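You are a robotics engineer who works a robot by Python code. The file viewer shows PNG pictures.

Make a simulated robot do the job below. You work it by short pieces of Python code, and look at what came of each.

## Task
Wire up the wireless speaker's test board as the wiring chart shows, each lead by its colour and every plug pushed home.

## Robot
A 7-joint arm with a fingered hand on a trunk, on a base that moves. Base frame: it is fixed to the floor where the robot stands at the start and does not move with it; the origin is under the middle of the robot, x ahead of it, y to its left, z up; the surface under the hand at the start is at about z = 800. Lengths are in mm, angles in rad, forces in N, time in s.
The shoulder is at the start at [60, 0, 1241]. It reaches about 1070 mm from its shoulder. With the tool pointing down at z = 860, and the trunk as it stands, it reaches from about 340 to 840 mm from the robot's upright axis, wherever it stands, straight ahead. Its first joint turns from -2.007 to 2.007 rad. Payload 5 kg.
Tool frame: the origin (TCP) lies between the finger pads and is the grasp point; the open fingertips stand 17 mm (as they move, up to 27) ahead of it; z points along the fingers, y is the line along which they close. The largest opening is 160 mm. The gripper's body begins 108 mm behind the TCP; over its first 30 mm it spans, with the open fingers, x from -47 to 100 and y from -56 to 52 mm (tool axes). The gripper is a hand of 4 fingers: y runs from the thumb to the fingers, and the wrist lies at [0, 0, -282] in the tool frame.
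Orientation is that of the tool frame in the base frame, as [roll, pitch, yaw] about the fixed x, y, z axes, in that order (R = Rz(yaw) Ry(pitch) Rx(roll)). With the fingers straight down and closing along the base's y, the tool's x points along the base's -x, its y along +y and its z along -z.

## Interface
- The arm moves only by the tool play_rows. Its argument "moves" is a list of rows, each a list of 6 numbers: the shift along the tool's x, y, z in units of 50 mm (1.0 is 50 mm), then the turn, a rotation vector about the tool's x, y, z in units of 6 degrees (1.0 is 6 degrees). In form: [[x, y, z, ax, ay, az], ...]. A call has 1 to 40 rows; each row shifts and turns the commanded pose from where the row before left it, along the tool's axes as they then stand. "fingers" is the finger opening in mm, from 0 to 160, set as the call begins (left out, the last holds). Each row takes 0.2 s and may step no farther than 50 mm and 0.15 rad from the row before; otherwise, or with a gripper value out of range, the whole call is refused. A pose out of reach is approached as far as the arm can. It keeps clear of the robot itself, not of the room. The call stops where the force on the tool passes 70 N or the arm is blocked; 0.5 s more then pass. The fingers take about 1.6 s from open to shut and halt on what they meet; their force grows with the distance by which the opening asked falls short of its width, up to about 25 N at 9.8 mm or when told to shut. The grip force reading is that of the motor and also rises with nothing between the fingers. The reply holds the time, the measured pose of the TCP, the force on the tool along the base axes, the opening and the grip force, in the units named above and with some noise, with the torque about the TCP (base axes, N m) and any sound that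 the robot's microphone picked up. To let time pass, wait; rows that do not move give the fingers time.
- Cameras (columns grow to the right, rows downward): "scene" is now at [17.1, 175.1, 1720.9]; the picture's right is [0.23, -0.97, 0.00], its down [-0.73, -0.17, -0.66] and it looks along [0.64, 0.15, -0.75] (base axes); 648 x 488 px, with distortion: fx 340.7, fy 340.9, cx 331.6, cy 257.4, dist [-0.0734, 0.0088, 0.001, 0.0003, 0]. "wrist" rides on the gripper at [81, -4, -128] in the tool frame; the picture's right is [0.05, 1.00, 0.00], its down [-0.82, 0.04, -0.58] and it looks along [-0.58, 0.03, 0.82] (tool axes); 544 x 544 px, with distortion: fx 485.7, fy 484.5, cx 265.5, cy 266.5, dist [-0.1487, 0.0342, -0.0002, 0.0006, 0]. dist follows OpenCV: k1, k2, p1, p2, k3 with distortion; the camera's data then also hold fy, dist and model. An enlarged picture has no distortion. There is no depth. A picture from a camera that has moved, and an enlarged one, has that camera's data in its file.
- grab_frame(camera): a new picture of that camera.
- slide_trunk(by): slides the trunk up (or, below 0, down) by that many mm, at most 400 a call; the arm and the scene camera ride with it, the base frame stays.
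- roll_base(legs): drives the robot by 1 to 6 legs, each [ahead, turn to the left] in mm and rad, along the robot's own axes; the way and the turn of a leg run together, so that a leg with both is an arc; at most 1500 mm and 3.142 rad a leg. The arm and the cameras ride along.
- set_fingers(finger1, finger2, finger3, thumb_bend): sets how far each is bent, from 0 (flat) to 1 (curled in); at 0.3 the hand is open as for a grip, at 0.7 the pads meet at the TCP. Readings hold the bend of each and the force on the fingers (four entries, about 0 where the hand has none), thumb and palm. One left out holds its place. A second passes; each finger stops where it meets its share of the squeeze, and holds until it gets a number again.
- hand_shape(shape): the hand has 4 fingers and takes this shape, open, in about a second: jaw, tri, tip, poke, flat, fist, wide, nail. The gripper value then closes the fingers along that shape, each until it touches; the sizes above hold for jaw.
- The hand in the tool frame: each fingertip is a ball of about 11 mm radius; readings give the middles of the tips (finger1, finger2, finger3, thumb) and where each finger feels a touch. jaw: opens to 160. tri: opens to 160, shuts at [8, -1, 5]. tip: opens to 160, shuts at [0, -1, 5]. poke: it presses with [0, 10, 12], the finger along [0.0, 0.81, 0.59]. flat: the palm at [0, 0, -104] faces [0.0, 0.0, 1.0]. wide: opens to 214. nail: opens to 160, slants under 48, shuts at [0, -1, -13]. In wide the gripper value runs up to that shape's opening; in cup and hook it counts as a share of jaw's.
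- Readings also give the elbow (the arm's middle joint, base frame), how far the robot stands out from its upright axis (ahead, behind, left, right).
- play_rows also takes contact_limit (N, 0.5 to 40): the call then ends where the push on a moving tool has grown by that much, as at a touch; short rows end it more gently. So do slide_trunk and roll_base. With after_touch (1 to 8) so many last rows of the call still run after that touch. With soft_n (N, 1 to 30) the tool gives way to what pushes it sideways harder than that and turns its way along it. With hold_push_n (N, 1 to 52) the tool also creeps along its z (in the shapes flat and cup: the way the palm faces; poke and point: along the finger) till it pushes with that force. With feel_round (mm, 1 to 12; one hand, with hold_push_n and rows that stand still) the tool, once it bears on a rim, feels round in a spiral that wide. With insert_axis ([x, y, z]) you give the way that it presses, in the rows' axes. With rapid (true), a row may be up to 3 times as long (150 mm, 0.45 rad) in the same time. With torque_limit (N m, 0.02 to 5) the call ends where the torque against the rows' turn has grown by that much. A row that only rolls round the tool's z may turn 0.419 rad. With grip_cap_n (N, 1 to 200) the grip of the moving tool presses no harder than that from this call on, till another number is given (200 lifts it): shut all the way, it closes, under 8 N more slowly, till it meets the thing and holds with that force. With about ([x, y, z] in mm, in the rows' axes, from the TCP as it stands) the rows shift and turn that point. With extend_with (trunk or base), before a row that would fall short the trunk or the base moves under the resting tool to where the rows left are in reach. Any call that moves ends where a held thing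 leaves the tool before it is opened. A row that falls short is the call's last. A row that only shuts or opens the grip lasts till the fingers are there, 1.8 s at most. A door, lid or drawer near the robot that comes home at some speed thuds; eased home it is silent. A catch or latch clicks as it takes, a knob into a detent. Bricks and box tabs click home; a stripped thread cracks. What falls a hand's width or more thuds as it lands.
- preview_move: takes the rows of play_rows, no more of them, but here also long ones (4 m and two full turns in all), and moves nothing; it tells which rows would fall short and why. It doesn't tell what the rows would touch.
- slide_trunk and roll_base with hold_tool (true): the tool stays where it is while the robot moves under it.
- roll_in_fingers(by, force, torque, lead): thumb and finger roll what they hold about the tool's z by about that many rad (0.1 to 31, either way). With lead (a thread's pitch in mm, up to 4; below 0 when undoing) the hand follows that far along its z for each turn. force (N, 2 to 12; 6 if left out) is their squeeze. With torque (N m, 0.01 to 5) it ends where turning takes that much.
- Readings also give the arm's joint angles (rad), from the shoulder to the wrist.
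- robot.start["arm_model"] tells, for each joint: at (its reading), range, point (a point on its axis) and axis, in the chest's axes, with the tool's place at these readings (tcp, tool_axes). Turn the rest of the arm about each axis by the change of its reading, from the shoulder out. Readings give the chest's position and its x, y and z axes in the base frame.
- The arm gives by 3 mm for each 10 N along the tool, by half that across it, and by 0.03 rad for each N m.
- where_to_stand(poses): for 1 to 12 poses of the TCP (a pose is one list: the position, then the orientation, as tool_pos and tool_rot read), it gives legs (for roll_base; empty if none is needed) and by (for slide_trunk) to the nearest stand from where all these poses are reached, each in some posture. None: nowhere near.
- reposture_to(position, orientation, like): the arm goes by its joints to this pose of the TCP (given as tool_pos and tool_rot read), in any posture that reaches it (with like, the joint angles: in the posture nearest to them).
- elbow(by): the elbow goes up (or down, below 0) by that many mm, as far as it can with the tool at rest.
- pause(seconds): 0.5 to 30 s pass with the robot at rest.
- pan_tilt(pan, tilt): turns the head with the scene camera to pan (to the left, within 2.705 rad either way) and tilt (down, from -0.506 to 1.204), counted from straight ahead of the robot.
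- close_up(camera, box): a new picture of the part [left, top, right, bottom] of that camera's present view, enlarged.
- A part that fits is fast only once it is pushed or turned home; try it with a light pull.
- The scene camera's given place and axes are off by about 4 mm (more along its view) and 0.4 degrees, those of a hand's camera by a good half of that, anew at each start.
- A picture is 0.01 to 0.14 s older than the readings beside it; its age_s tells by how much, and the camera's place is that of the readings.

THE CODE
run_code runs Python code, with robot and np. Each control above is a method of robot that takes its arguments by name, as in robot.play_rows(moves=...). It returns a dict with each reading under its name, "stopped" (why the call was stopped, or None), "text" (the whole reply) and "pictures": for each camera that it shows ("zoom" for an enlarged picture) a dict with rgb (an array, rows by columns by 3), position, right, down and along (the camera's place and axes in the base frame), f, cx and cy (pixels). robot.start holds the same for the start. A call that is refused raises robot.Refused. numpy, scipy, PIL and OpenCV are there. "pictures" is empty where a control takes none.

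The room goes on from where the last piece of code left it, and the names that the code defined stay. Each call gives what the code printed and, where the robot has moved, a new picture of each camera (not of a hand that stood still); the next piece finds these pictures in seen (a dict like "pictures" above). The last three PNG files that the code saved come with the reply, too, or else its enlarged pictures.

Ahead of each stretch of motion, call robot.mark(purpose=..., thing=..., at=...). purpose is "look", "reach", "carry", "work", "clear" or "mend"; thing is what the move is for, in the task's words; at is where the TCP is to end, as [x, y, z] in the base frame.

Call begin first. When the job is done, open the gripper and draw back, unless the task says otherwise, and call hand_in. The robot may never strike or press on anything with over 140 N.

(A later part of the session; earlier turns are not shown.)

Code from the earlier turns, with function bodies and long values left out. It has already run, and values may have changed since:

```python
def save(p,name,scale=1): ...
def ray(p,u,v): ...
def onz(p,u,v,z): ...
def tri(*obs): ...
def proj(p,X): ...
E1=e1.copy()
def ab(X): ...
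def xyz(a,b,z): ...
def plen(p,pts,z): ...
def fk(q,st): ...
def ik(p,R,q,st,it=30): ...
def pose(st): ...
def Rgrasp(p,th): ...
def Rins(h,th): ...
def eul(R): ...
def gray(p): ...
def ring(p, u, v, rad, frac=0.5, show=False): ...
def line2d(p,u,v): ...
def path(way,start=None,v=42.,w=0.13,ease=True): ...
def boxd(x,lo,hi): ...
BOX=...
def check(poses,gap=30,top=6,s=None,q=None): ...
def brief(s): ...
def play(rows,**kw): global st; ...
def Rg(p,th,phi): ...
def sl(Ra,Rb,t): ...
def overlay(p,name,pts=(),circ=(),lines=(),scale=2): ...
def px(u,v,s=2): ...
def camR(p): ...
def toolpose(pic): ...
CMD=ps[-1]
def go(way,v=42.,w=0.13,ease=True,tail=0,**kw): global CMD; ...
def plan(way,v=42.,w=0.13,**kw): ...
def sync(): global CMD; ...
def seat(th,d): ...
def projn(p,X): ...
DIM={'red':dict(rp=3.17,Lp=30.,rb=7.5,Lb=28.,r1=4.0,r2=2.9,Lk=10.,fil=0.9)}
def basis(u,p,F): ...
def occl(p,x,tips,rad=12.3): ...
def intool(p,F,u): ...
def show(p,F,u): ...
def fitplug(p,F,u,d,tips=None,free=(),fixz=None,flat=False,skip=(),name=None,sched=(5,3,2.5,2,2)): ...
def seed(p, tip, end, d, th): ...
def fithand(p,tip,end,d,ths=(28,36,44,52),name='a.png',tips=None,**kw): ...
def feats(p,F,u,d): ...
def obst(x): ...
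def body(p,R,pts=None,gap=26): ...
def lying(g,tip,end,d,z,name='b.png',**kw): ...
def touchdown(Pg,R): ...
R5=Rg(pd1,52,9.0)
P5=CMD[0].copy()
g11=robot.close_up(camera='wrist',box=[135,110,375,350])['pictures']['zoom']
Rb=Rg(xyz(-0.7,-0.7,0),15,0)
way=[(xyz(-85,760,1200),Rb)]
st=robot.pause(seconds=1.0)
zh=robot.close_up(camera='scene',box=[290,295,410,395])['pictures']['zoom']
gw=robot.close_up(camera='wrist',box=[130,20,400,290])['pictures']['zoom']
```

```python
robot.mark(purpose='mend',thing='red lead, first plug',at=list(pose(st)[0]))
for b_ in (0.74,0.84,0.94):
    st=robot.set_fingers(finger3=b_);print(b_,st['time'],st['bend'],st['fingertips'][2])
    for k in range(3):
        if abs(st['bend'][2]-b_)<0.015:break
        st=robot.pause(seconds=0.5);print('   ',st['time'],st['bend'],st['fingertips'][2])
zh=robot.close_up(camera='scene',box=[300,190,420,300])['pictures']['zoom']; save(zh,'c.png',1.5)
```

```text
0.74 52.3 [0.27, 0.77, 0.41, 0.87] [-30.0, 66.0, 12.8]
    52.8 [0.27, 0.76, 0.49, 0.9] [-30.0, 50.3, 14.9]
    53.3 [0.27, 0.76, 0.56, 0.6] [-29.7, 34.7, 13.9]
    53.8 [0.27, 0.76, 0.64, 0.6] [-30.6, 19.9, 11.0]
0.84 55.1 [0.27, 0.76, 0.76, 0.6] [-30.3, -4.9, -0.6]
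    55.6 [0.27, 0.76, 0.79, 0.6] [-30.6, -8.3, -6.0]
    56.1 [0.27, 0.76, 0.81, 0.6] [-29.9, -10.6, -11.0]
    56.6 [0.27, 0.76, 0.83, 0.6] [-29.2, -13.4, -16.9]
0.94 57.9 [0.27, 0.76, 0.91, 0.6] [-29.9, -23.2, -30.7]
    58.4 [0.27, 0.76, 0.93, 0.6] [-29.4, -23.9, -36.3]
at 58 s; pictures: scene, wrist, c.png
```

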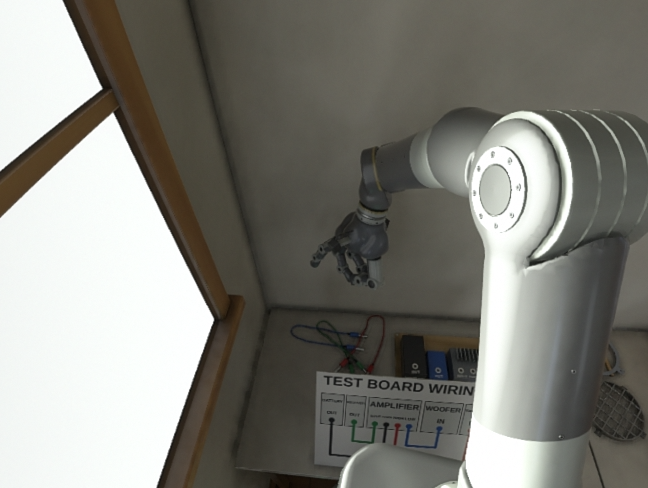

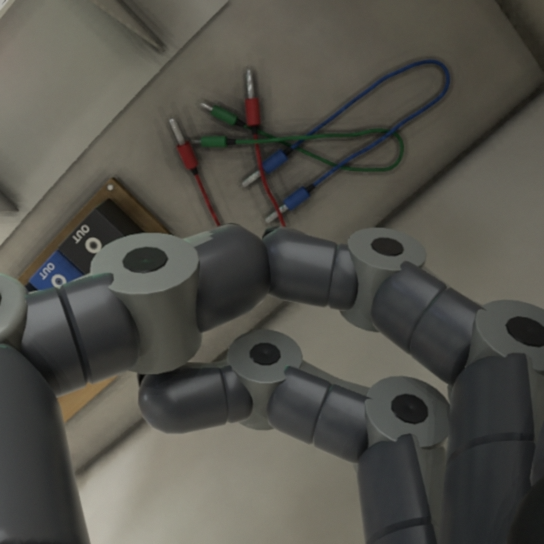

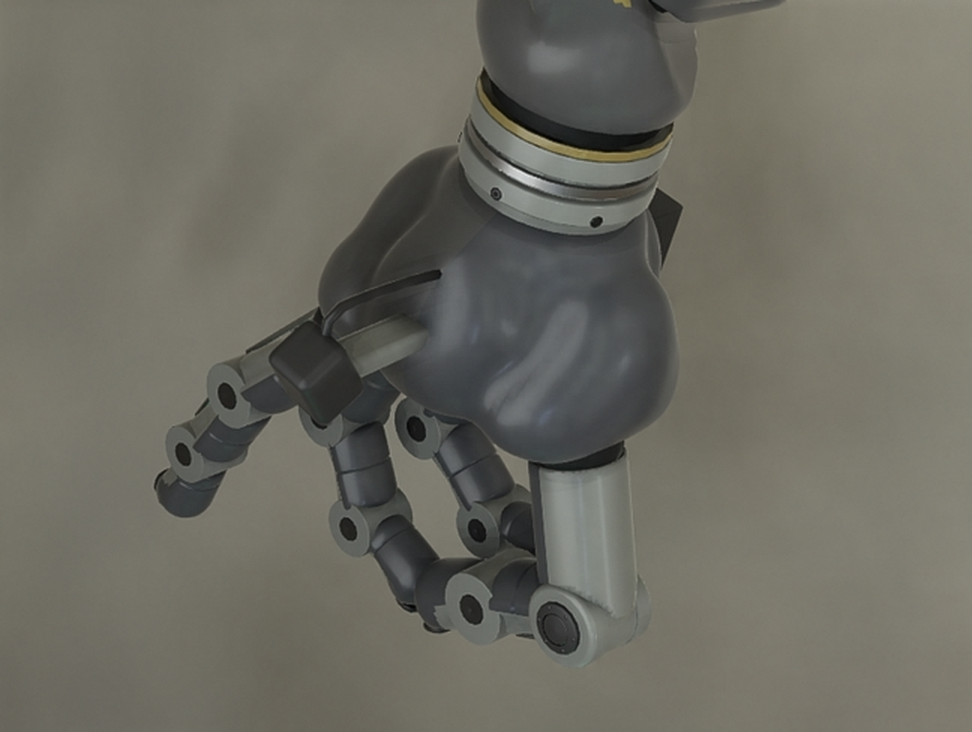

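```python
print(st['fingertips'])
gw=robot.close_up(camera='wrist',box=[130,20,400,290])['pictures']['zoom']
PL={}
for n,(t_,e_,z) in dict(red1=((178,419),(276,641),808),red2=((481,222),(507,486),810),GL=((253,512),(432,513),806),GR=((293,359),(467,449),806),blue2=((458,686),(650,540),808),blue1=((550,824),(735,682),808)).items():
    t=onz(gw,*px(*t_),z);e=onz(gw,*px(*e_),z);u=(t-e)/np.linalg.norm(t-e);PL[n]=(t,e,u);print(n,'tip',ab(t),'end',ab(e),'dir',ab(u*100),round(np.linalg.norm(t-e),1))
print('board corner',ab(onz(seen['wrist'],113,178,818)),'plate',ab(onz(gw,*px(330,0),803)),ab(onz(gw,*px(0,355),803)),'strut foot',ab(onz(gw,*px(145,138),803)),ab(onz(seen['wrist'],17,209,803)))
t,e,u=PL['red1']
for th in (42,47):
    R=Rg(u,th,8.5);Pg=t-(30.6+19)*u-R@seat(th,8.3);check([(Pg,R)],top=12)
    print([ (n,ab(c)) for n,c,r_ in body(Pg,R) if n in('f2','f2m','th','thm','thk')], ab(Pg+R@[-30,124,-14]))
```

```text
[[29.9, 95.1, 4.3], [-0.3, 6.7, -12.0], [-29.4, -23.9, -36.3], [-0.6, -9.9, -16.2]]
red1 tip [-24.7 682.6 808. ] end [ -1.4 743.8 808. ] dir [-35.6 -93.4   0. ] 65.4
red2 tip [-120.6  702.   810. ] end [-79.8 756.5 810. ] dir [-59.9 -80.1   0. ] 68.1
GL tip [-21.9 714.  806. ] end [-58.9 748.  806. ] dir [ 73.7 -67.6   0. ] 50.3
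GR tip [-59.  692.7 806. ] end [-78.  741.9 806. ] dir [ 36.1 -93.3   0. ] 52.8
blue2 tip [-31.1 788.3 808. ] end [-99.5 794.6 808. ] dir [99.6 -9.   0. ] 68.6
blue1 tip [-23.1 836.9 808. ] end [-91.3 841.5 808. ] dir [99.8 -6.7  0. ] 68.3
board corner [ 65.8 683.8 818. ] plate [-127.7  636.7  803. ] [  0.1 637.9 803. ] strut foot [-68.8 627.1 803. ] [183.5 626.8 803. ]
1 rows; ikerr 0.0 q [-0.12, 1.46, 0.06, 1.25, -0.05, 1.32, -1.87] elbow [ 103.4  684.3 1352.6]
   [((-7.0, 0), ('fore', 'back')), ((-0.8, 0), ('thm', 'table')), ((1.0, 0), ('th', 'table')), ((3.5, 0), ('f3', 'table')), ((3.9, 0), ('palm', 'bat')), ((5.3, 0), ('thk', 'board')), ((7.2, 0), ('f2', 'table')), ((9.2, 0), ('f3n', 'table')), ((15.5, 0), ('thb', 'bat')), ((16.1, 0), ('thk', 'bat')), ((16.9, 0), ('thk', 'table')), ((17.7, 0), ('hand', 'bat'))]
[('f2', array([-28.7, 735.9, 818.4])), ('th', array([ 16.3, 720.2, 812.8])), ('f2m', array([-43.9, 751.1, 831.1])), ('thm', array([ 39.3, 713.6, 811.5])), ('thk', array([ 61.9, 727.2, 832.4]))] [-116.5  794.7  815. ]
1 rows; ikerr 0.0 q [-0.12, 1.53, 0.07, 1.13, -0.12, 1.49, -1.92] elbow [ 105.3  683.6 1325.7]
   [((-23.4, 0), ('fore', 'back')), ((-1.0, 0), ('thm', 'table')), ((1.0, 0), ('th', 'table')), ((1.7, 0), ('f3', 'table')), ((3.3, 0), ('palm', 'bat')), ((3.8, 0), ('thk', 'board')), ((7.0, 0), ('f3n', 'table')), ((7.3, 0), ('f2', 'table')), ((11.2, 0), ('hand', 'bat')), ((14.5, 0), ('thb', 'bat')), ((14.8, 0), ('thk', 'table')), ((15.7, 0), ('thk', 'bat'))]
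[('f2', array([-28.7, 735.8, 818.5])), ('th', array([ 16.4, 720.2, 812.8])), ('f2m', array([-43.8, 751.7, 830.5])), ('thm', array([ 39.3, 713.8, 811.3])), ('thk', array([ 62.3, 729.3, 830.3]))] [-117.4  793.1  813.2]
at 58 s; pictures: 134_zoom.png
```

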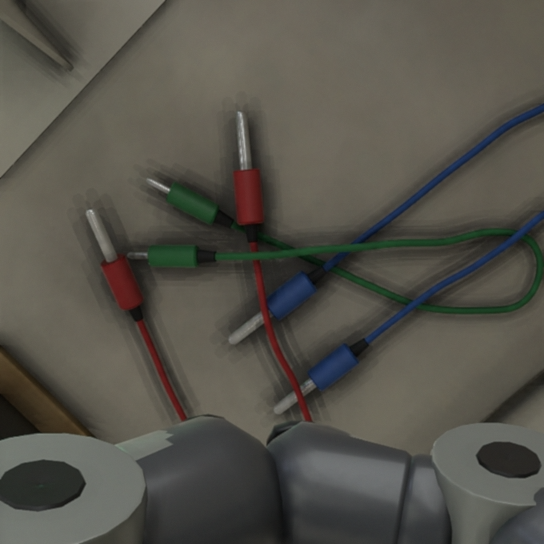

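```python
for k in ('bat','rec','board'):
    lo,hi=BOX[k];BOX[k]=((lo[0]-10,lo[1],lo[2]),hi)
sync()
t,e,u=PL['red1'];R6=Rg(u,0,3);Pg=e+15*u-R6@seat(0,5)
way=[(xyz(-20,765,1000),sl(CMD[1],R6,.7)),(Pg+[0,0,50],R6)]
q=plan(way);check([(Pg,R6)],q=q)
robot.mark(purpose='mend',thing='red lead, first plug',at=list(Pg))
go(way,v=35,fingers=20)
g8b=robot.close_up(camera='wrist',box=[135,30,405,300])['pictures']['zoom']; save(g8b,'a.png',2)
```

```text
10 rows; ikerr 0.0 q [-0.3, 1.03, 0.06, 1.99, -0.06, 0.11, -1.01] elbow [  40.   642.  1515.3]
   [((23.2, 9), ('thk', 'bat')), ((31.5, 9), ('thm', 'bat')), ((40.3, 9), ('thm', 'board')), ((49.0, 7), ('cam', 'chart')), ((50.3, 9), ('th', 'table')), ((51.1, 9), ('f2', 'table'))]
1 rows; ikerr 0.0001 q [-0.31, 1.16, 0.05, 1.91, -0.05, 0.06, -1.0] elbow [  36.   659.9 1469.1]
   [((0.3, 0), ('th', 'table')), ((1.1, 0), ('f2', 'table')), ((1.6, 0), ('thm', 'table')), ((8.3, 0), ('f1', 'table')), ((8.3, 0), ('f3', 'table')), ((13.9, 0), ('thk', 'board'))]
t 61.3 stop None abz [ -8.  732.2 850.1] F [-0.4, 0.1, 0.5] M [0.01, 0.04, 0.01] gap 19.5 grip 0.0 ff [0.1, 0.0, 0.1, 0.0, 0.1, 0.1]
  tips [[28.9, 121.3, -12.4], [-0.5, 19.9, -12.0], [-30.1, 125.5, -14.4], [0.4, -23.0, -14.2]] q [-0.298, 1.026, 0.059, 1.988, -0.07, 0.119, -1.004] elbow [  43.3  641.5 1514.4]
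  >> joints allow a turn about the tool's z of: [5.411, -2.967]
at 61 s; pictures: scene, wrist, a.png
```

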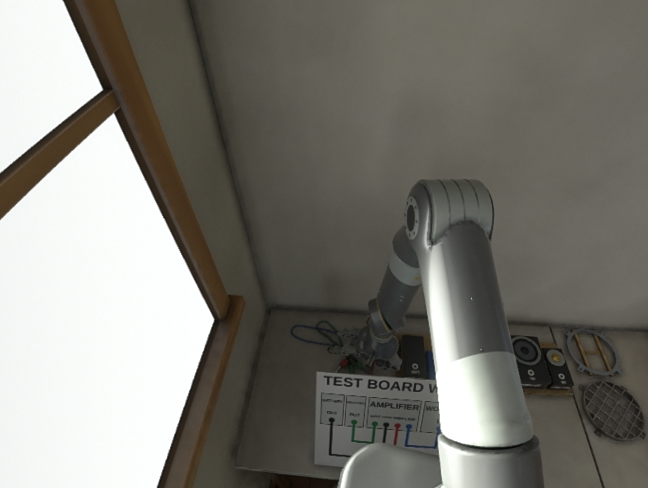

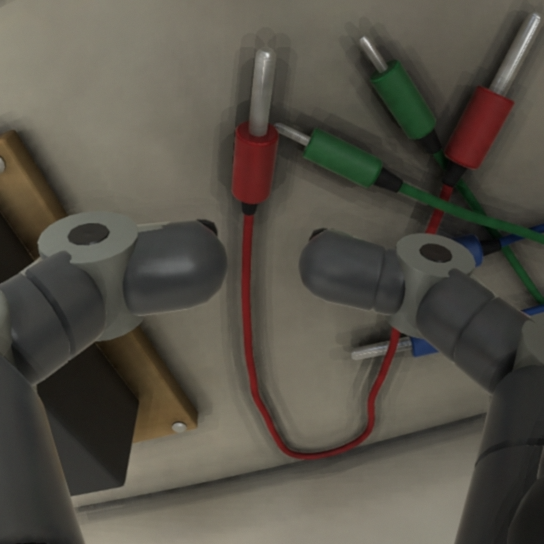

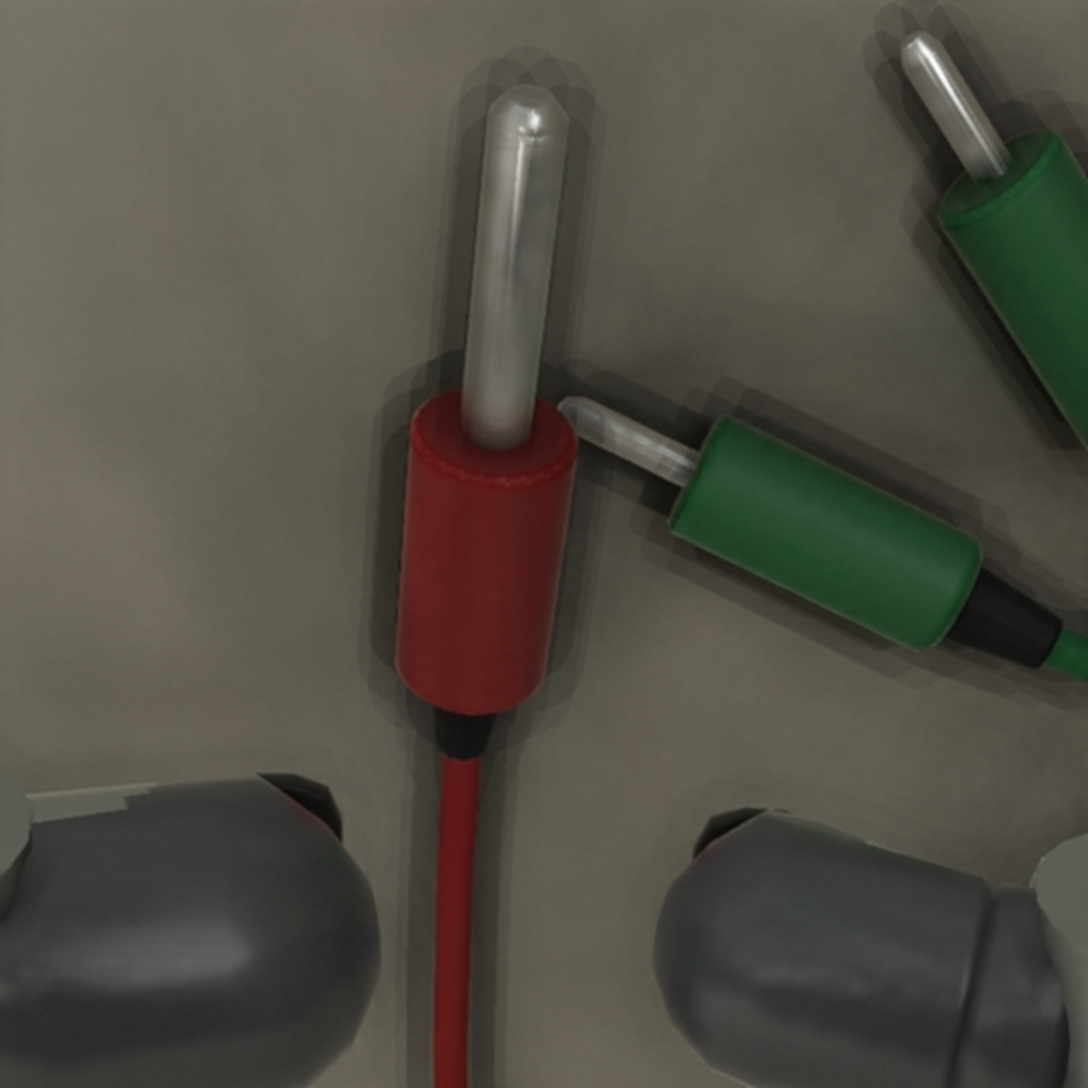

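```python
for th in (-4,-10,-16):
    F,u=seed(g8b,(531,84),(460,745),DIM['red'],th);F,u,_,er=fitplug(g8b,F,u,DIM['red'],name='b.png',sched=(8,5,3,2,2));print(th,er,end='');show(g8b,F,u)
    if th==-10: Fr,ur=F,u
fitplug(g8b,Fr,ur,DIM['red'],name='b.png',sched=(2,))
dg=dict(rp=1.78,Lp=14.3,rb=5.7,Lb=27,r1=3.8,r2=2.7,Lk=10.2,fil=0.8)
t=onz(g8b,*px(558,406),806);e=onz(g8b,*px(1050,645),806);f=onz(g8b,*px(700,472),806);u=(t-e)/np.linalg.norm(t-e)
Fg,ug,dg,er=fitplug(g8b,f,u,dg,free=('rp','Lp','rb','Lb','r1','r2','Lk'),fixz=806.2,flat=True,name='c.png',sched=(6,4,3,2,2));print({k:round(v,2) for k,v in dg.items()},er);show(g8b,Fg,ug);DIM['green']=dg
```

```text
-4 (0.168, 121)  tool F [23.28, -4.23, 36.09] theta -14.5 yaw 3.2 | world [-14.3 708.3 813.2] u [-38.5 -88.7  25.6]
-10 (0.165, 121)  tool F [23.27, -4.23, 36.11] theta -14.5 yaw 3.2 | world [-14.3 708.3 813.2] u [-38.5 -88.7  25.6]
-16 (0.169, 121)  tool F [23.28, -4.23, 36.11] theta -14.5 yaw 3.2 | world [-14.3 708.3 813.2] u [-38.5 -88.7  25.6]
{'rp': 1.75, 'Lp': 15.38, 'rb': 6.22, 'Lb': 28.26, 'r1': 4.19, 'r2': 3.21, 'Lk': 8.73, 'fil': 0.8} (0.265, 121)
  tool F [16.76, 15.65, 44.12] theta -6.6 yaw -65.7 | world [-31.  721.6 806.2] u [ 70.6 -70.8   0. ]
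at 61 s; pictures: b.png, c.png
```

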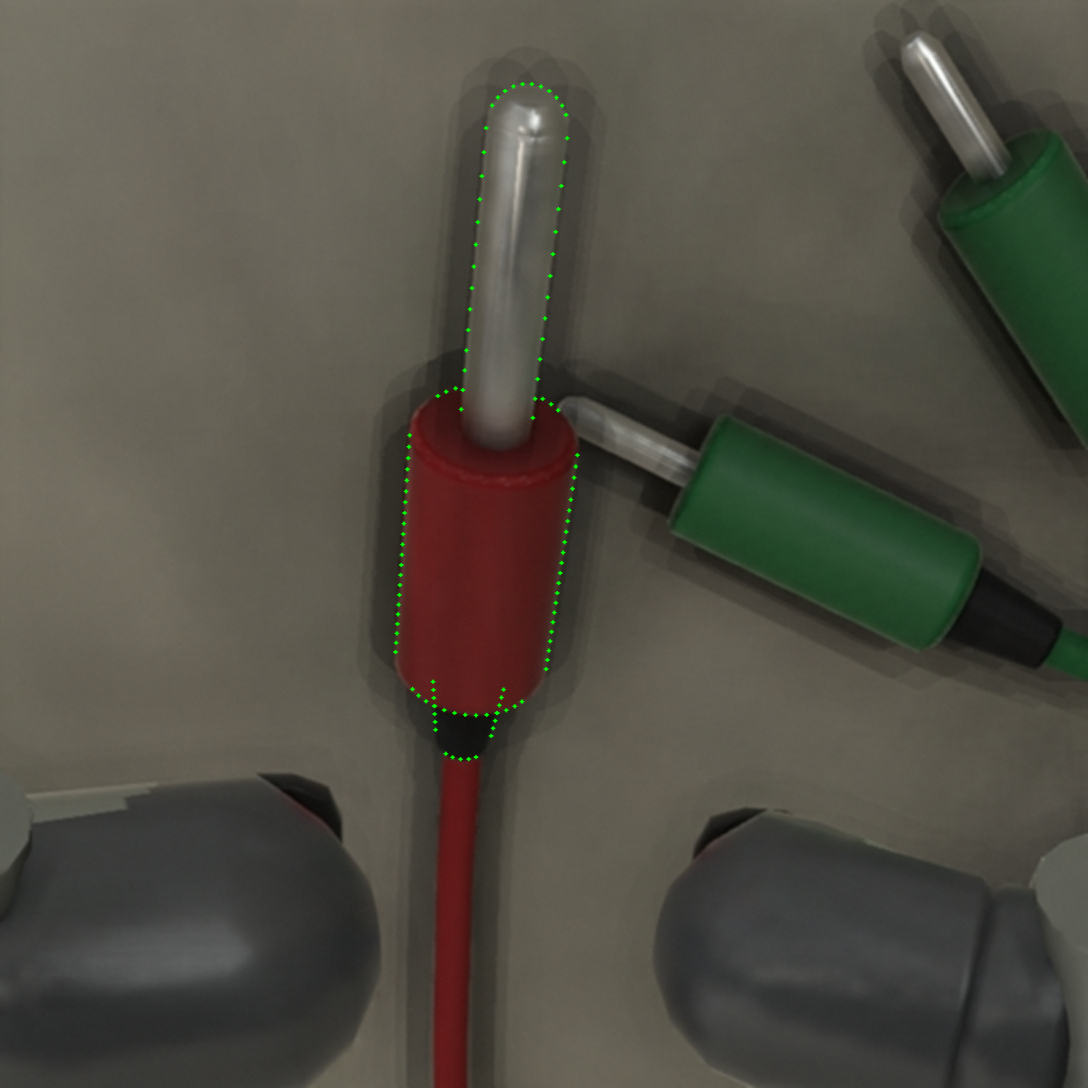

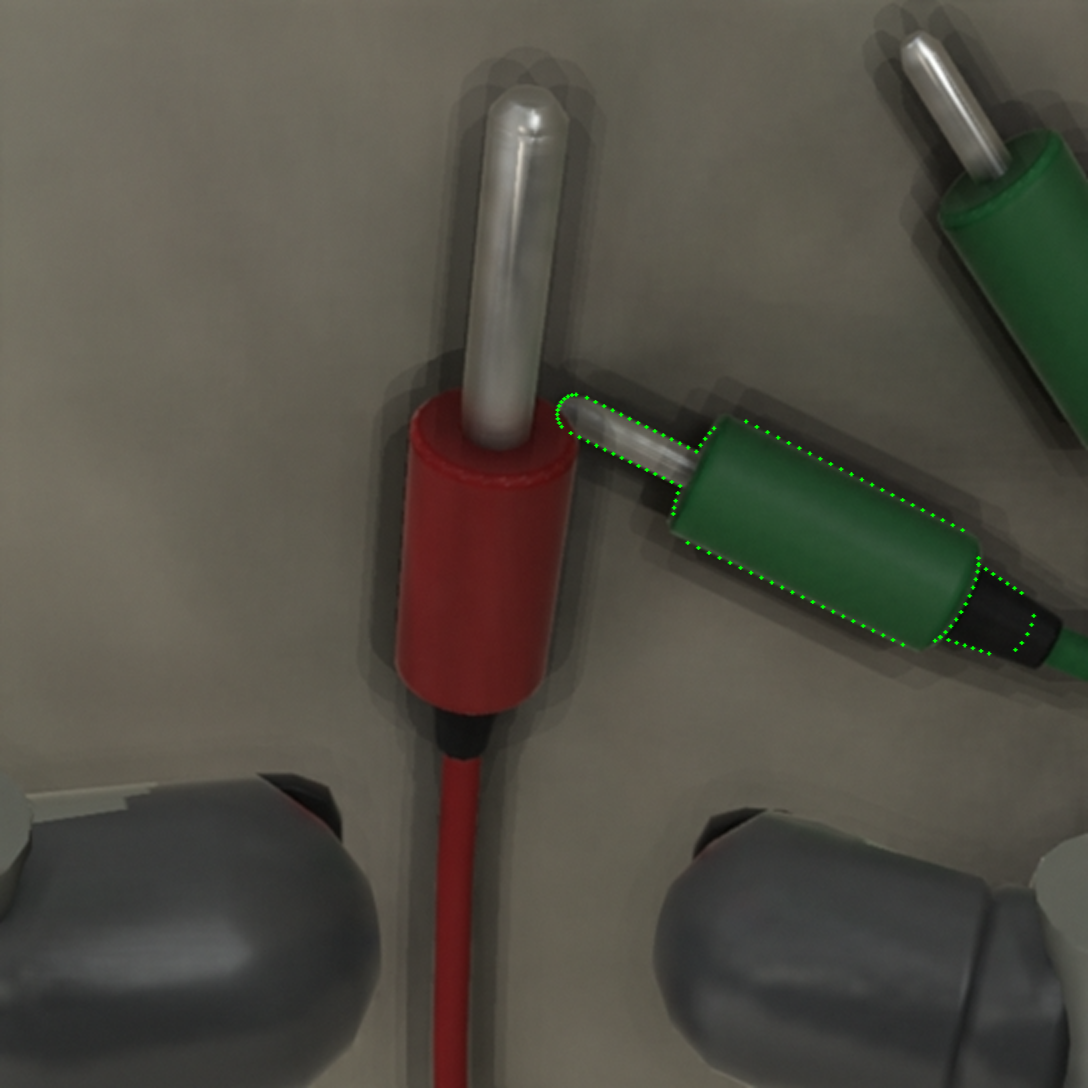

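```python
DIM['green'].update(Lk=10.3,r1=4.1,r2=3.0)
uh=np.r_[ur[:2],0];uh/=np.linalg.norm(uh)
R6=Rg(uh,0,3);G=Fr-22*ur;Pg=np.r_[G[:2],808]-R6@seat(0,5)
sync();go([(Pg+[0,0,14]-uh*3,R6),(Pg+[0,0,4]-uh*2,R6)],v=14)
go([(Pg+[0,0,1],R6),(Pg+[0,0,-7],R6)],v=1.7,ease=False,contact_limit=3);print(ab(sync()[0]),ab(Pg))
g9=robot.close_up(camera='wrist',box=[135,110,405,380])['pictures']['zoom']; save(g9,'a.png',2)
```

```text
t 62.6 stop None abz [ -6.1 732.1 803.9] F [-0.2, 0.6, 0.4] M [-0.01, 0.0, 0.01] gap 19.5 grip 0.0 ff [0.0, 0.3, 0.0, 0.0, 0.0, 0.1]
  tips [[28.9, 121.3, -12.4], [-0.5, 19.9, -12.0], [-30.1, 125.5, -14.4], [0.4, -23.0, -14.2]] q [-0.304, 1.143, 0.051, 1.923, -0.044, 0.051, -0.962] elbow [  38.8  660.3 1474.4]
  >> joints allow a turn about the tool's z of: [5.411, -3.142]
t 64.5 stop stopped in row 6: the force on the tool changed by as much as was asked; the commanded pose now lies on the row's line, as far along as the tool got abz [ -6.8 729.  799.6] F [0.2, -0.5, 1.8] M [0.01, -0.01, 0.0] gap 19.8 grip 0.0 ff [0.1, 0.0, 0.0, 0.0, 1.3, 0.0]
  tips [[28.9, 121.3, -12.4], [-0.5, 19.9, -12.0], [-30.1, 125.5, -14.4], [0.4, -23.0, -14.2]] q [-0.307, 1.154, 0.049, 1.92, -0.042, 0.042, -0.956] elbow [  37.3  660.4 1472.4]
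  >> touch: [-, -, -, [0.5, -22.5, -1.9]]
  >> joints allow a turn about the tool's z of: [5.411, -3.316]
  >> stopped in row 6: the force on the tool changed by as much as was asked; the commanded pose now lies on the row's line, as far along as the tool got
[ -7.9 728.6 798.5] [ -7.5 728.5 799.3]
at 65 s; pictures: scene, wrist, a.png
```

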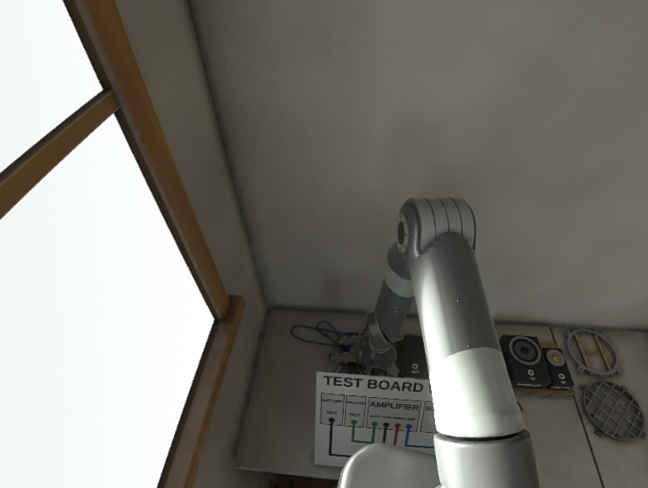

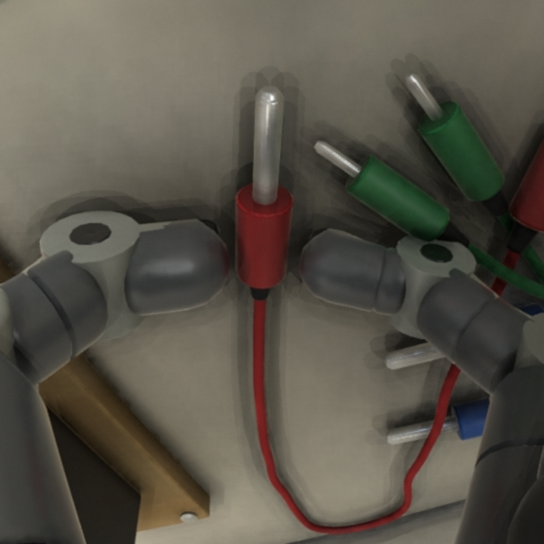

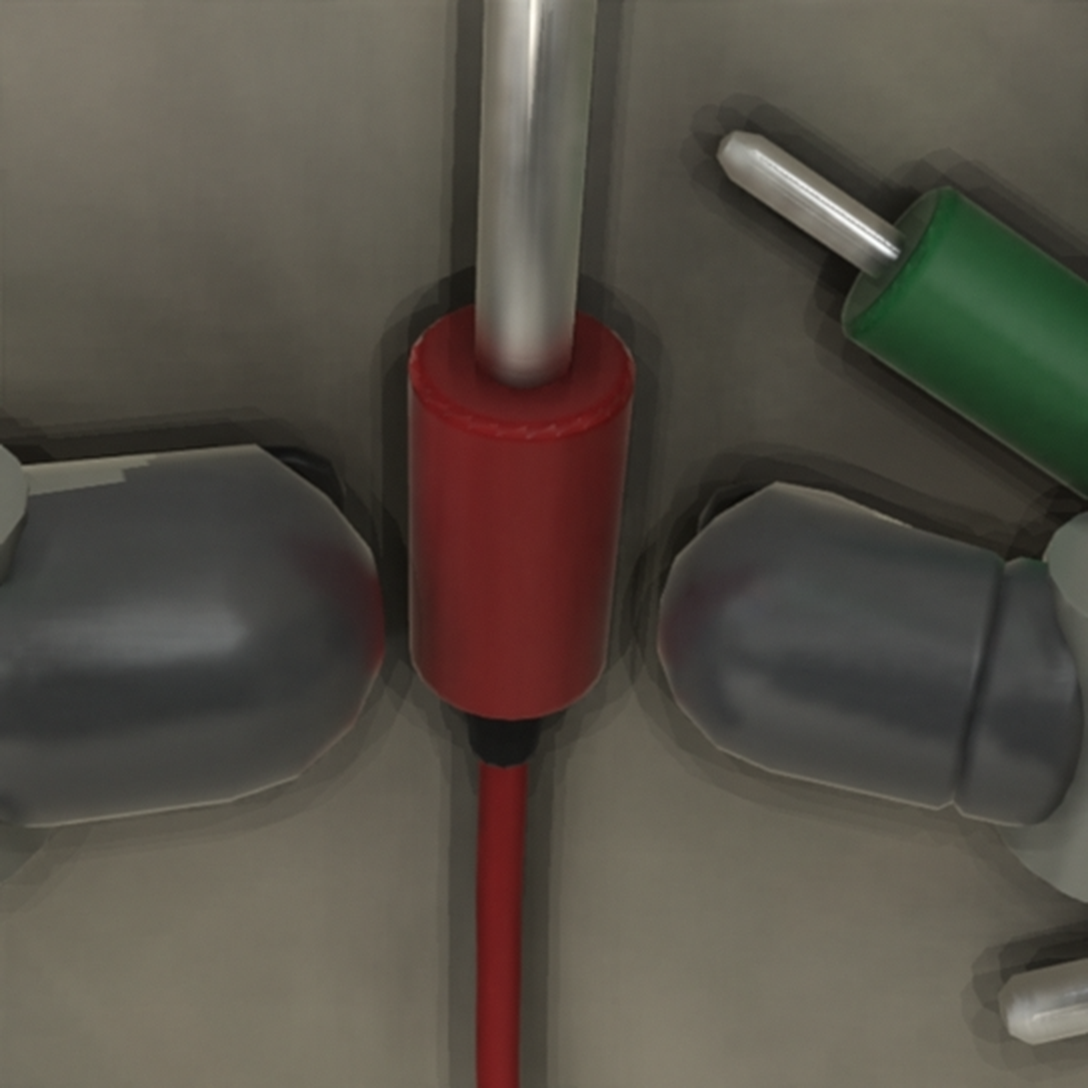

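```python
play([[0]*6]*1,fingers=0,grip_cap_n=5)
sync();P6=CMD[0].copy()
robot.mark(purpose='carry',thing='red lead, to the free side of the table',at=list(xyz(420,600,810)))
go([(P6+[0,0,14],R6),(P6+[0,0,60],R6)],v=10,fingers=0,grip_cap_n=20)
g11=robot.close_up(camera='wrist',box=[135,70,405,340])['pictures']['zoom']; save(g11,'a.png',2)
```

```text
t 66.0 stop None abz [ -7.1 729.1 799.5] F [-0.3, 0.7, 0.3] M [0.07, -0.02, -0.03] gap 11.6 grip 4.9 ff [0.0, 3.3, 0.1, 0.1, 3.4, 0.0]
  tips [[30.0, 116.0, -7.7], [-0.3, 15.0, -11.5], [-29.5, 116.7, -7.9], [-0.3, -19.3, -14.8]] q [-0.305, 1.155, 0.051, 1.92, -0.042, 0.04, -0.958] elbow [  37.3  660.4 1472.4]
  >> mean force: [0.01, -0.19, 1.12]
  >> touch: [-, [0.7, 5.8, -10.1], -, [-1.0, -8.1, -13.2]]
  >> joints allow a turn about the tool's z of: [5.411, -3.316]
t 68.5 stop None abz [ -6.6 728.5 859.9] F [1.0, -0.1, -0.2] M [0.01, -0.02, 0.03] gap 8.7 grip 19.8 ff [0.1, 16.1, 0.0, 0.1, 16.5, 0.0]
  tips [[29.5, 95.5, 3.7], [-0.5, 14.4, -11.7], [-29.9, 96.8, 4.6], [0.0, -16.5, -15.3]] q [-0.314, 1.0, 0.047, 2.005, -0.065, 0.129, -0.965] elbow [  39.2  635.5 1525.1]
  >> touch: [-, [0.1, 6.0, -11.3], -, [-0.2, -8.2, -13.6]]
  >> joints allow a turn about the tool's z of: [5.411, -3.142]
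at 68 s; pictures: scene, wrist, a.png
```

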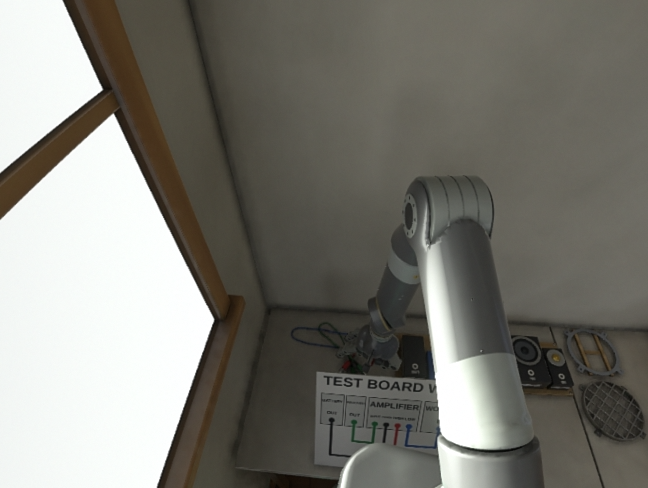

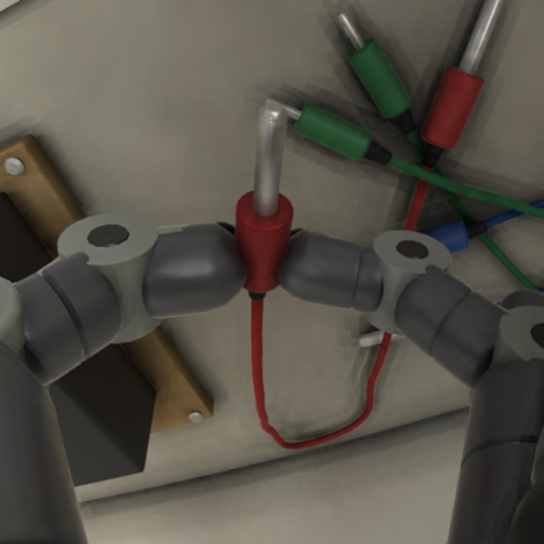

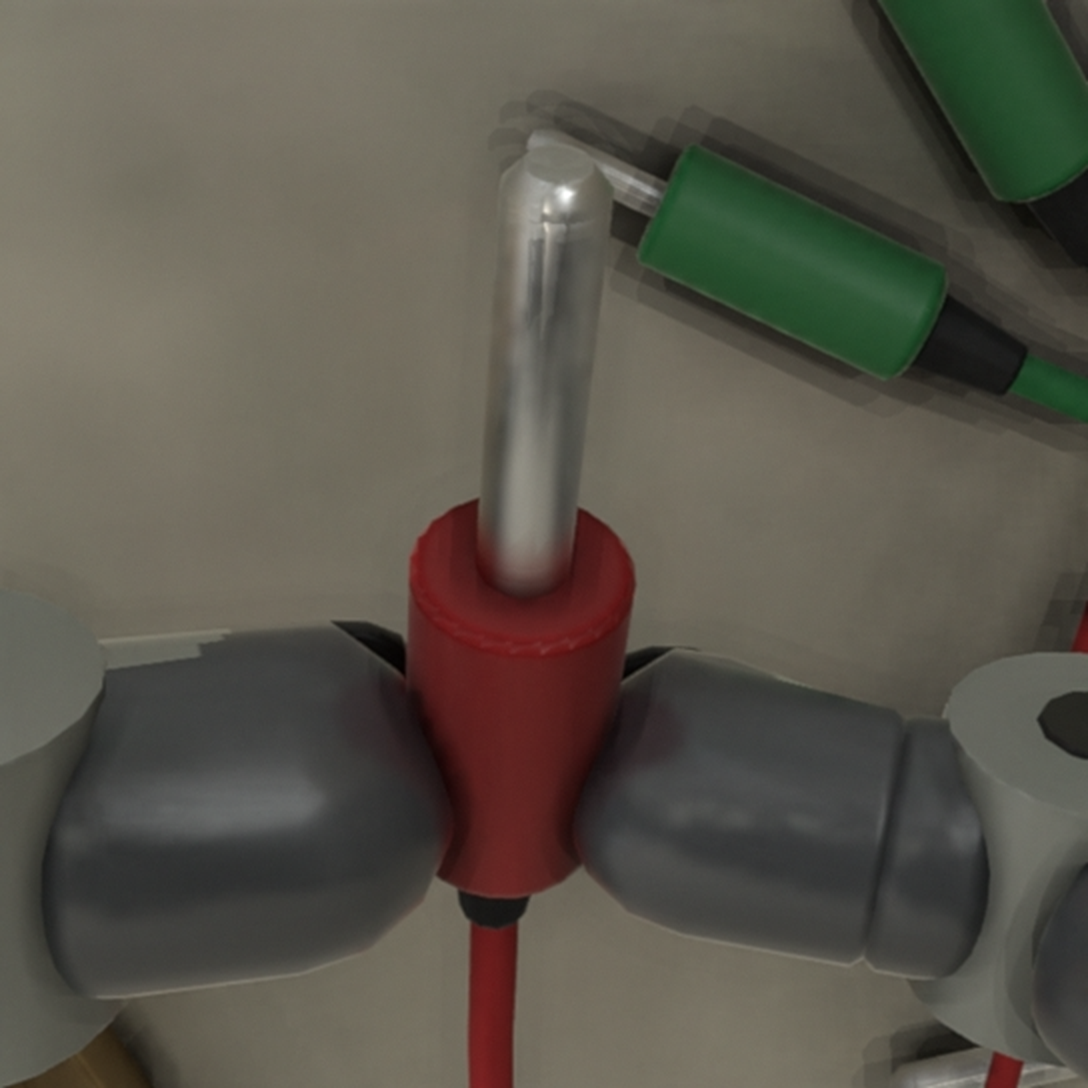

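```python
Ft,ut=fithand(g11,(558,146),(493,912),DIM['red'],ths=(-15,-22,-28),name='b.png',sched=(8,5,3,2,2))
sync()
R7=Rg(xyz(-0.75,-0.66,0),25,0)
way=[(xyz(0,770,1000),sl(R6,R7,.4)),(xyz(0,790,1190),R7)]
plan(way);go(way,v=28)
g11=robot.close_up(camera='wrist',box=[135,70,405,340])['pictures']['zoom']; save(g11,'a.png',2)
zh=robot.close_up(camera='scene',box=[290,295,410,395])['pictures']['zoom']; save(zh,'c.png',1.5)
```

```text
-15 (0.411, 84)  tool F [21.2, -1.47, -15.4] theta -14.1 yaw 1.1 | world [-13.6 707.8 874.9] u [-39.2 -88.6  24.7]
-22 (0.413, 84)  tool F [21.2, -1.46, -15.39] theta -14.1 yaw 1.1 | world [-13.6 707.8 874.8] u [-39.1 -88.6  24.7]
-28 (0.572, 66)  tool F [35.85, -2.31, -48.91] theta -30.6 yaw 0.1 | world [-17.2 693.5 908.3] u [-32.2 -79.7  51.2]
Traceback (most recent call last):
  File "code44", line 2, in <module>
    Ft,ut=fithand(g11,(558,146),(493,912),DIM['red'],ths=(-15,-22,-28),name='b.png',sched=(8,5,3,2,2))
          ~~~~~~~^^^^^^^^^^^^^^^^^^^^^^^^^^^^^^^^^^^^^^^^^^^^^^^^^^^^^^^^^^^^^^^^^^^^^^^^^^^^^^^^^^^^^
  File "code31", line 45, in fithand
    b=min(out,key=lambda r_:r_[3][0]-0.004*r_[3][1]);fitplug(p,b[0],b[1],d,tips=tips or st['fingertips'],name=name,sched=(2,),**kw);return intool(p,b[0],b[1])
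                                                     ~~~~~~~^^^^^^^^^^^^^^^^^^^^^^^^^^^^^^^^^^^^^^^^^^^^^^^^^^^^^^^^^^^^^^^^^^^^^^^
TypeError: fitplug() got multiple values for keyword argument 'sched'
at 68 s; pictures: none, as the robot has not moved
```

```python
def fithand(p,tip,end,d,ths=(28,36,44,52),name='a.png',tips=None,sched=(7,5,3,2.5,2,2),**kw):
    out=[]
    for th in ths:
        F,u=seed(p,tip,end,d,th);r_=fitplug(p,F,u,d,tips=tips or st['fingertips'],sched=sched,**kw);out.append(r_);print(th,r_[3],end='');show(p,r_[0],r_[1])
    b=min(out,key=lambda r_:r_[3][0]-0.004*r_[3][1]);fitplug(p,b[0],b[1],d,tips=tips or st['fingertips'],name=name,sched=(2,),**kw);return intool(p,b[0],b[1])
sync()
R7=Rg(xyz(-0.75,-0.66,0),25,0)
way=[(xyz(0,765,1000),sl(R6,R7,.4)),(xyz(0,780,1190),R7)]
plan(way);go(way,v=28)
g11=robot.close_up(camera='wrist',box=[135,70,405,340])['pictures']['zoom']; save(g11,'a.png',2)
zh=robot.close_up(camera='scene',box=[290,295,410,395])['pictures']['zoom']; save(zh,'c.png',1.5)
```

```text
10 rows; ikerr 0.0 q [-0.0, 0.54, 0.2, 1.71, -0.15, 1.4, -1.2] elbow [ 123.6  528.4 1659.6]
   [((20.4, 9), ('fore', 'back')), ((29.4, 9), ('f3n', 'back')), ((32.0, 9), ('f3', 'back')), ((34.6, 0), ('thm', 'bat')), ((43.5, 0), ('thk', 'bat')), ((51.1, 1), ('cam', 'chart'))]
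t 71.7 stop None abz [  -0.2  780.  1190.5] F [-0.2, 0.2, -1.2] M [0.0, 0.01, 0.0] gap 8.4 grip 20.0 ff [0.1, 15.4, 0.0, 0.1, 16.2, 0.0]
  tips [[29.5, 95.5, 3.7], [-0.5, 14.4, -11.7], [-29.9, 96.8, 4.6], [0.0, -16.5, -15.3]] q [-0.002, 0.541, 0.202, 1.721, -0.141, 1.389, -1.19] elbow [ 127.2  529.7 1662.9]
  >> touch: [-, [0.6, 5.6, -10.4], -, [-0.6, -8.1, -12.9]]
  >> joints allow a turn about the tool's z of: [5.76, -2.443]
at 72 s; pictures: scene, wrist, a.png, c.png
```

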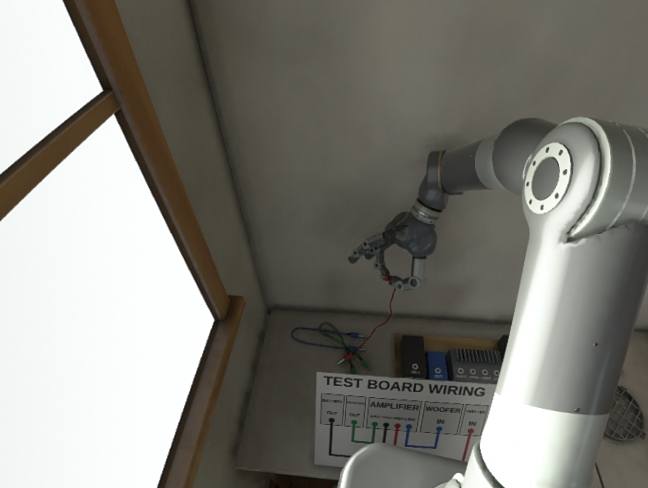

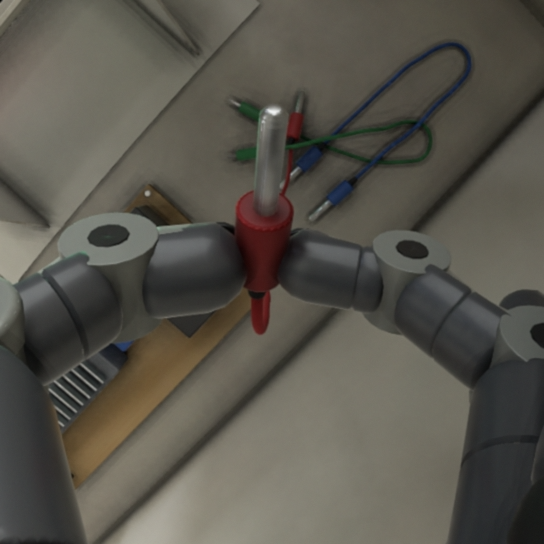

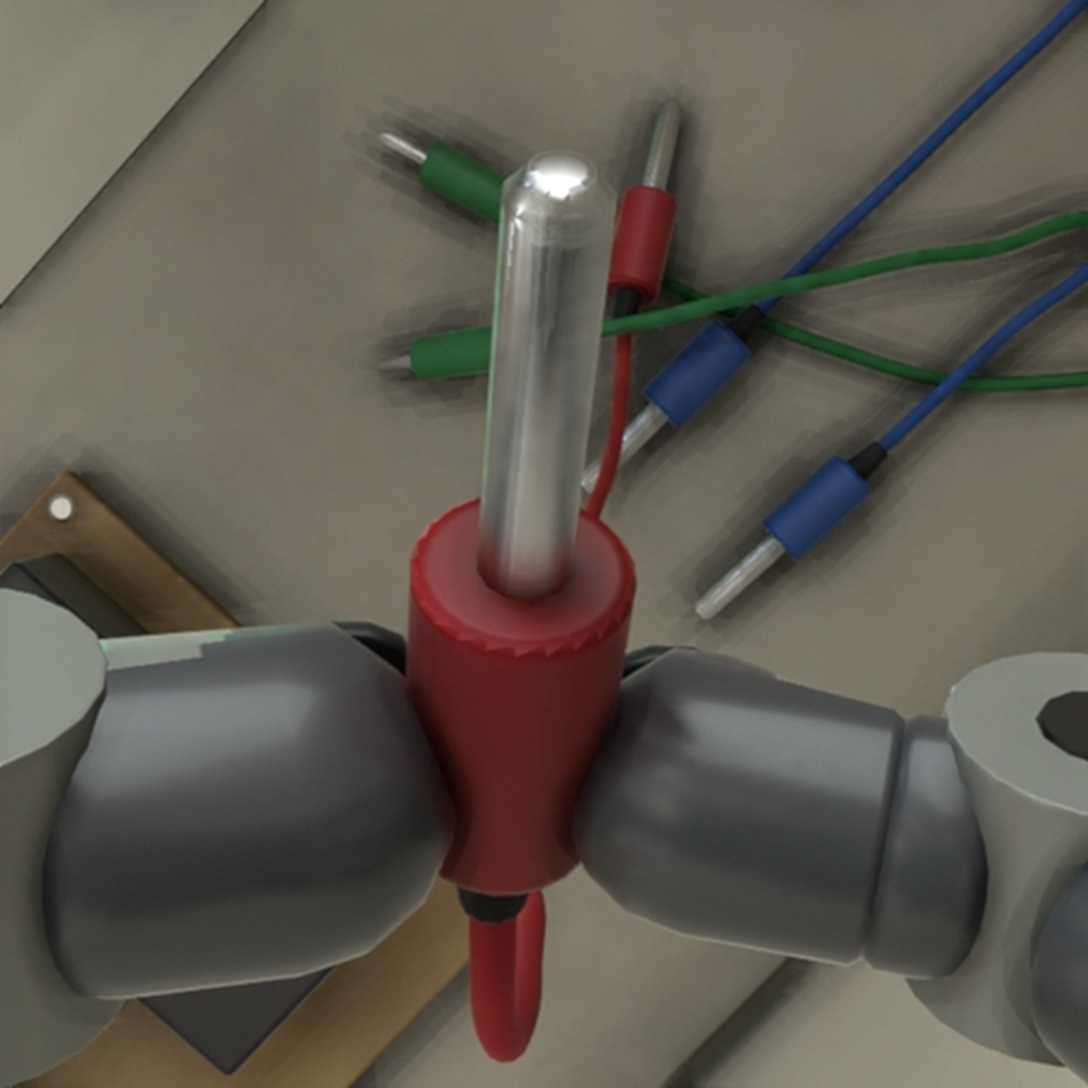

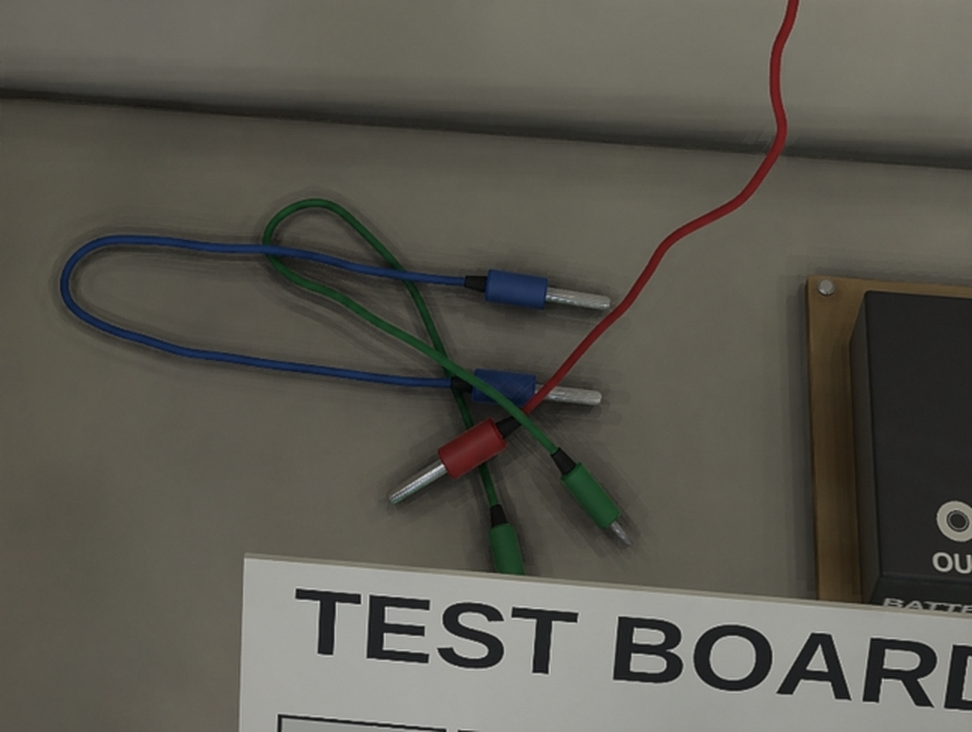

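```python
sync()
way=[(xyz(0,780,1275),R7)]
plan(way);go(way,v=14)
zh=robot.close_up(camera='scene',box=[290,285,410,385])['pictures']['zoom']; save(zh,'c.png',1.5)
g11=robot.close_up(camera='wrist',box=[200,70,400,270])['pictures']['zoom']; save(g11,'a.png',2)
```

```text
4 rows; ikerr 0.0 q [0.01, 0.44, 0.21, 1.64, -0.23, 1.62, -1.24] elbow [ 119.7  495.4 1683. ]
   [((20.4, 3), ('fore', 'back')), ((29.4, 3), ('f3n', 'back')), ((32.0, 3), ('f3', 'back')), ((57.2, 3), ('hand', 'back')), ((60.1, 3), ('palm', 'back')), ((65.3, 3), ('f1n', 'back'))]
t 73.7 stop None abz [   0.6  779.8 1277.2] F [0.2, -0.1, -0.9] M [0.01, -0.01, 0.03] gap 8.3 grip 19.6 ff [0.0, 15.2, 0.0, 0.0, 16.3, 0.0]
  tips [[29.5, 95.5, 3.7], [-0.5, 14.4, -11.7], [-29.9, 96.8, 4.6], [0.0, -16.5, -15.3]] q [0.01, 0.438, 0.218, 1.635, -0.232, 1.62, -1.236] elbow [ 122.   492.2 1684.4]
  >> touch: [-, [0.6, 5.6, -9.9], -, [0.4, -8.0, -13.1]]
  >> joints allow a turn about the tool's z of: [5.76, -2.443]
at 75 s; pictures: scene, wrist, c.png, a.png
```

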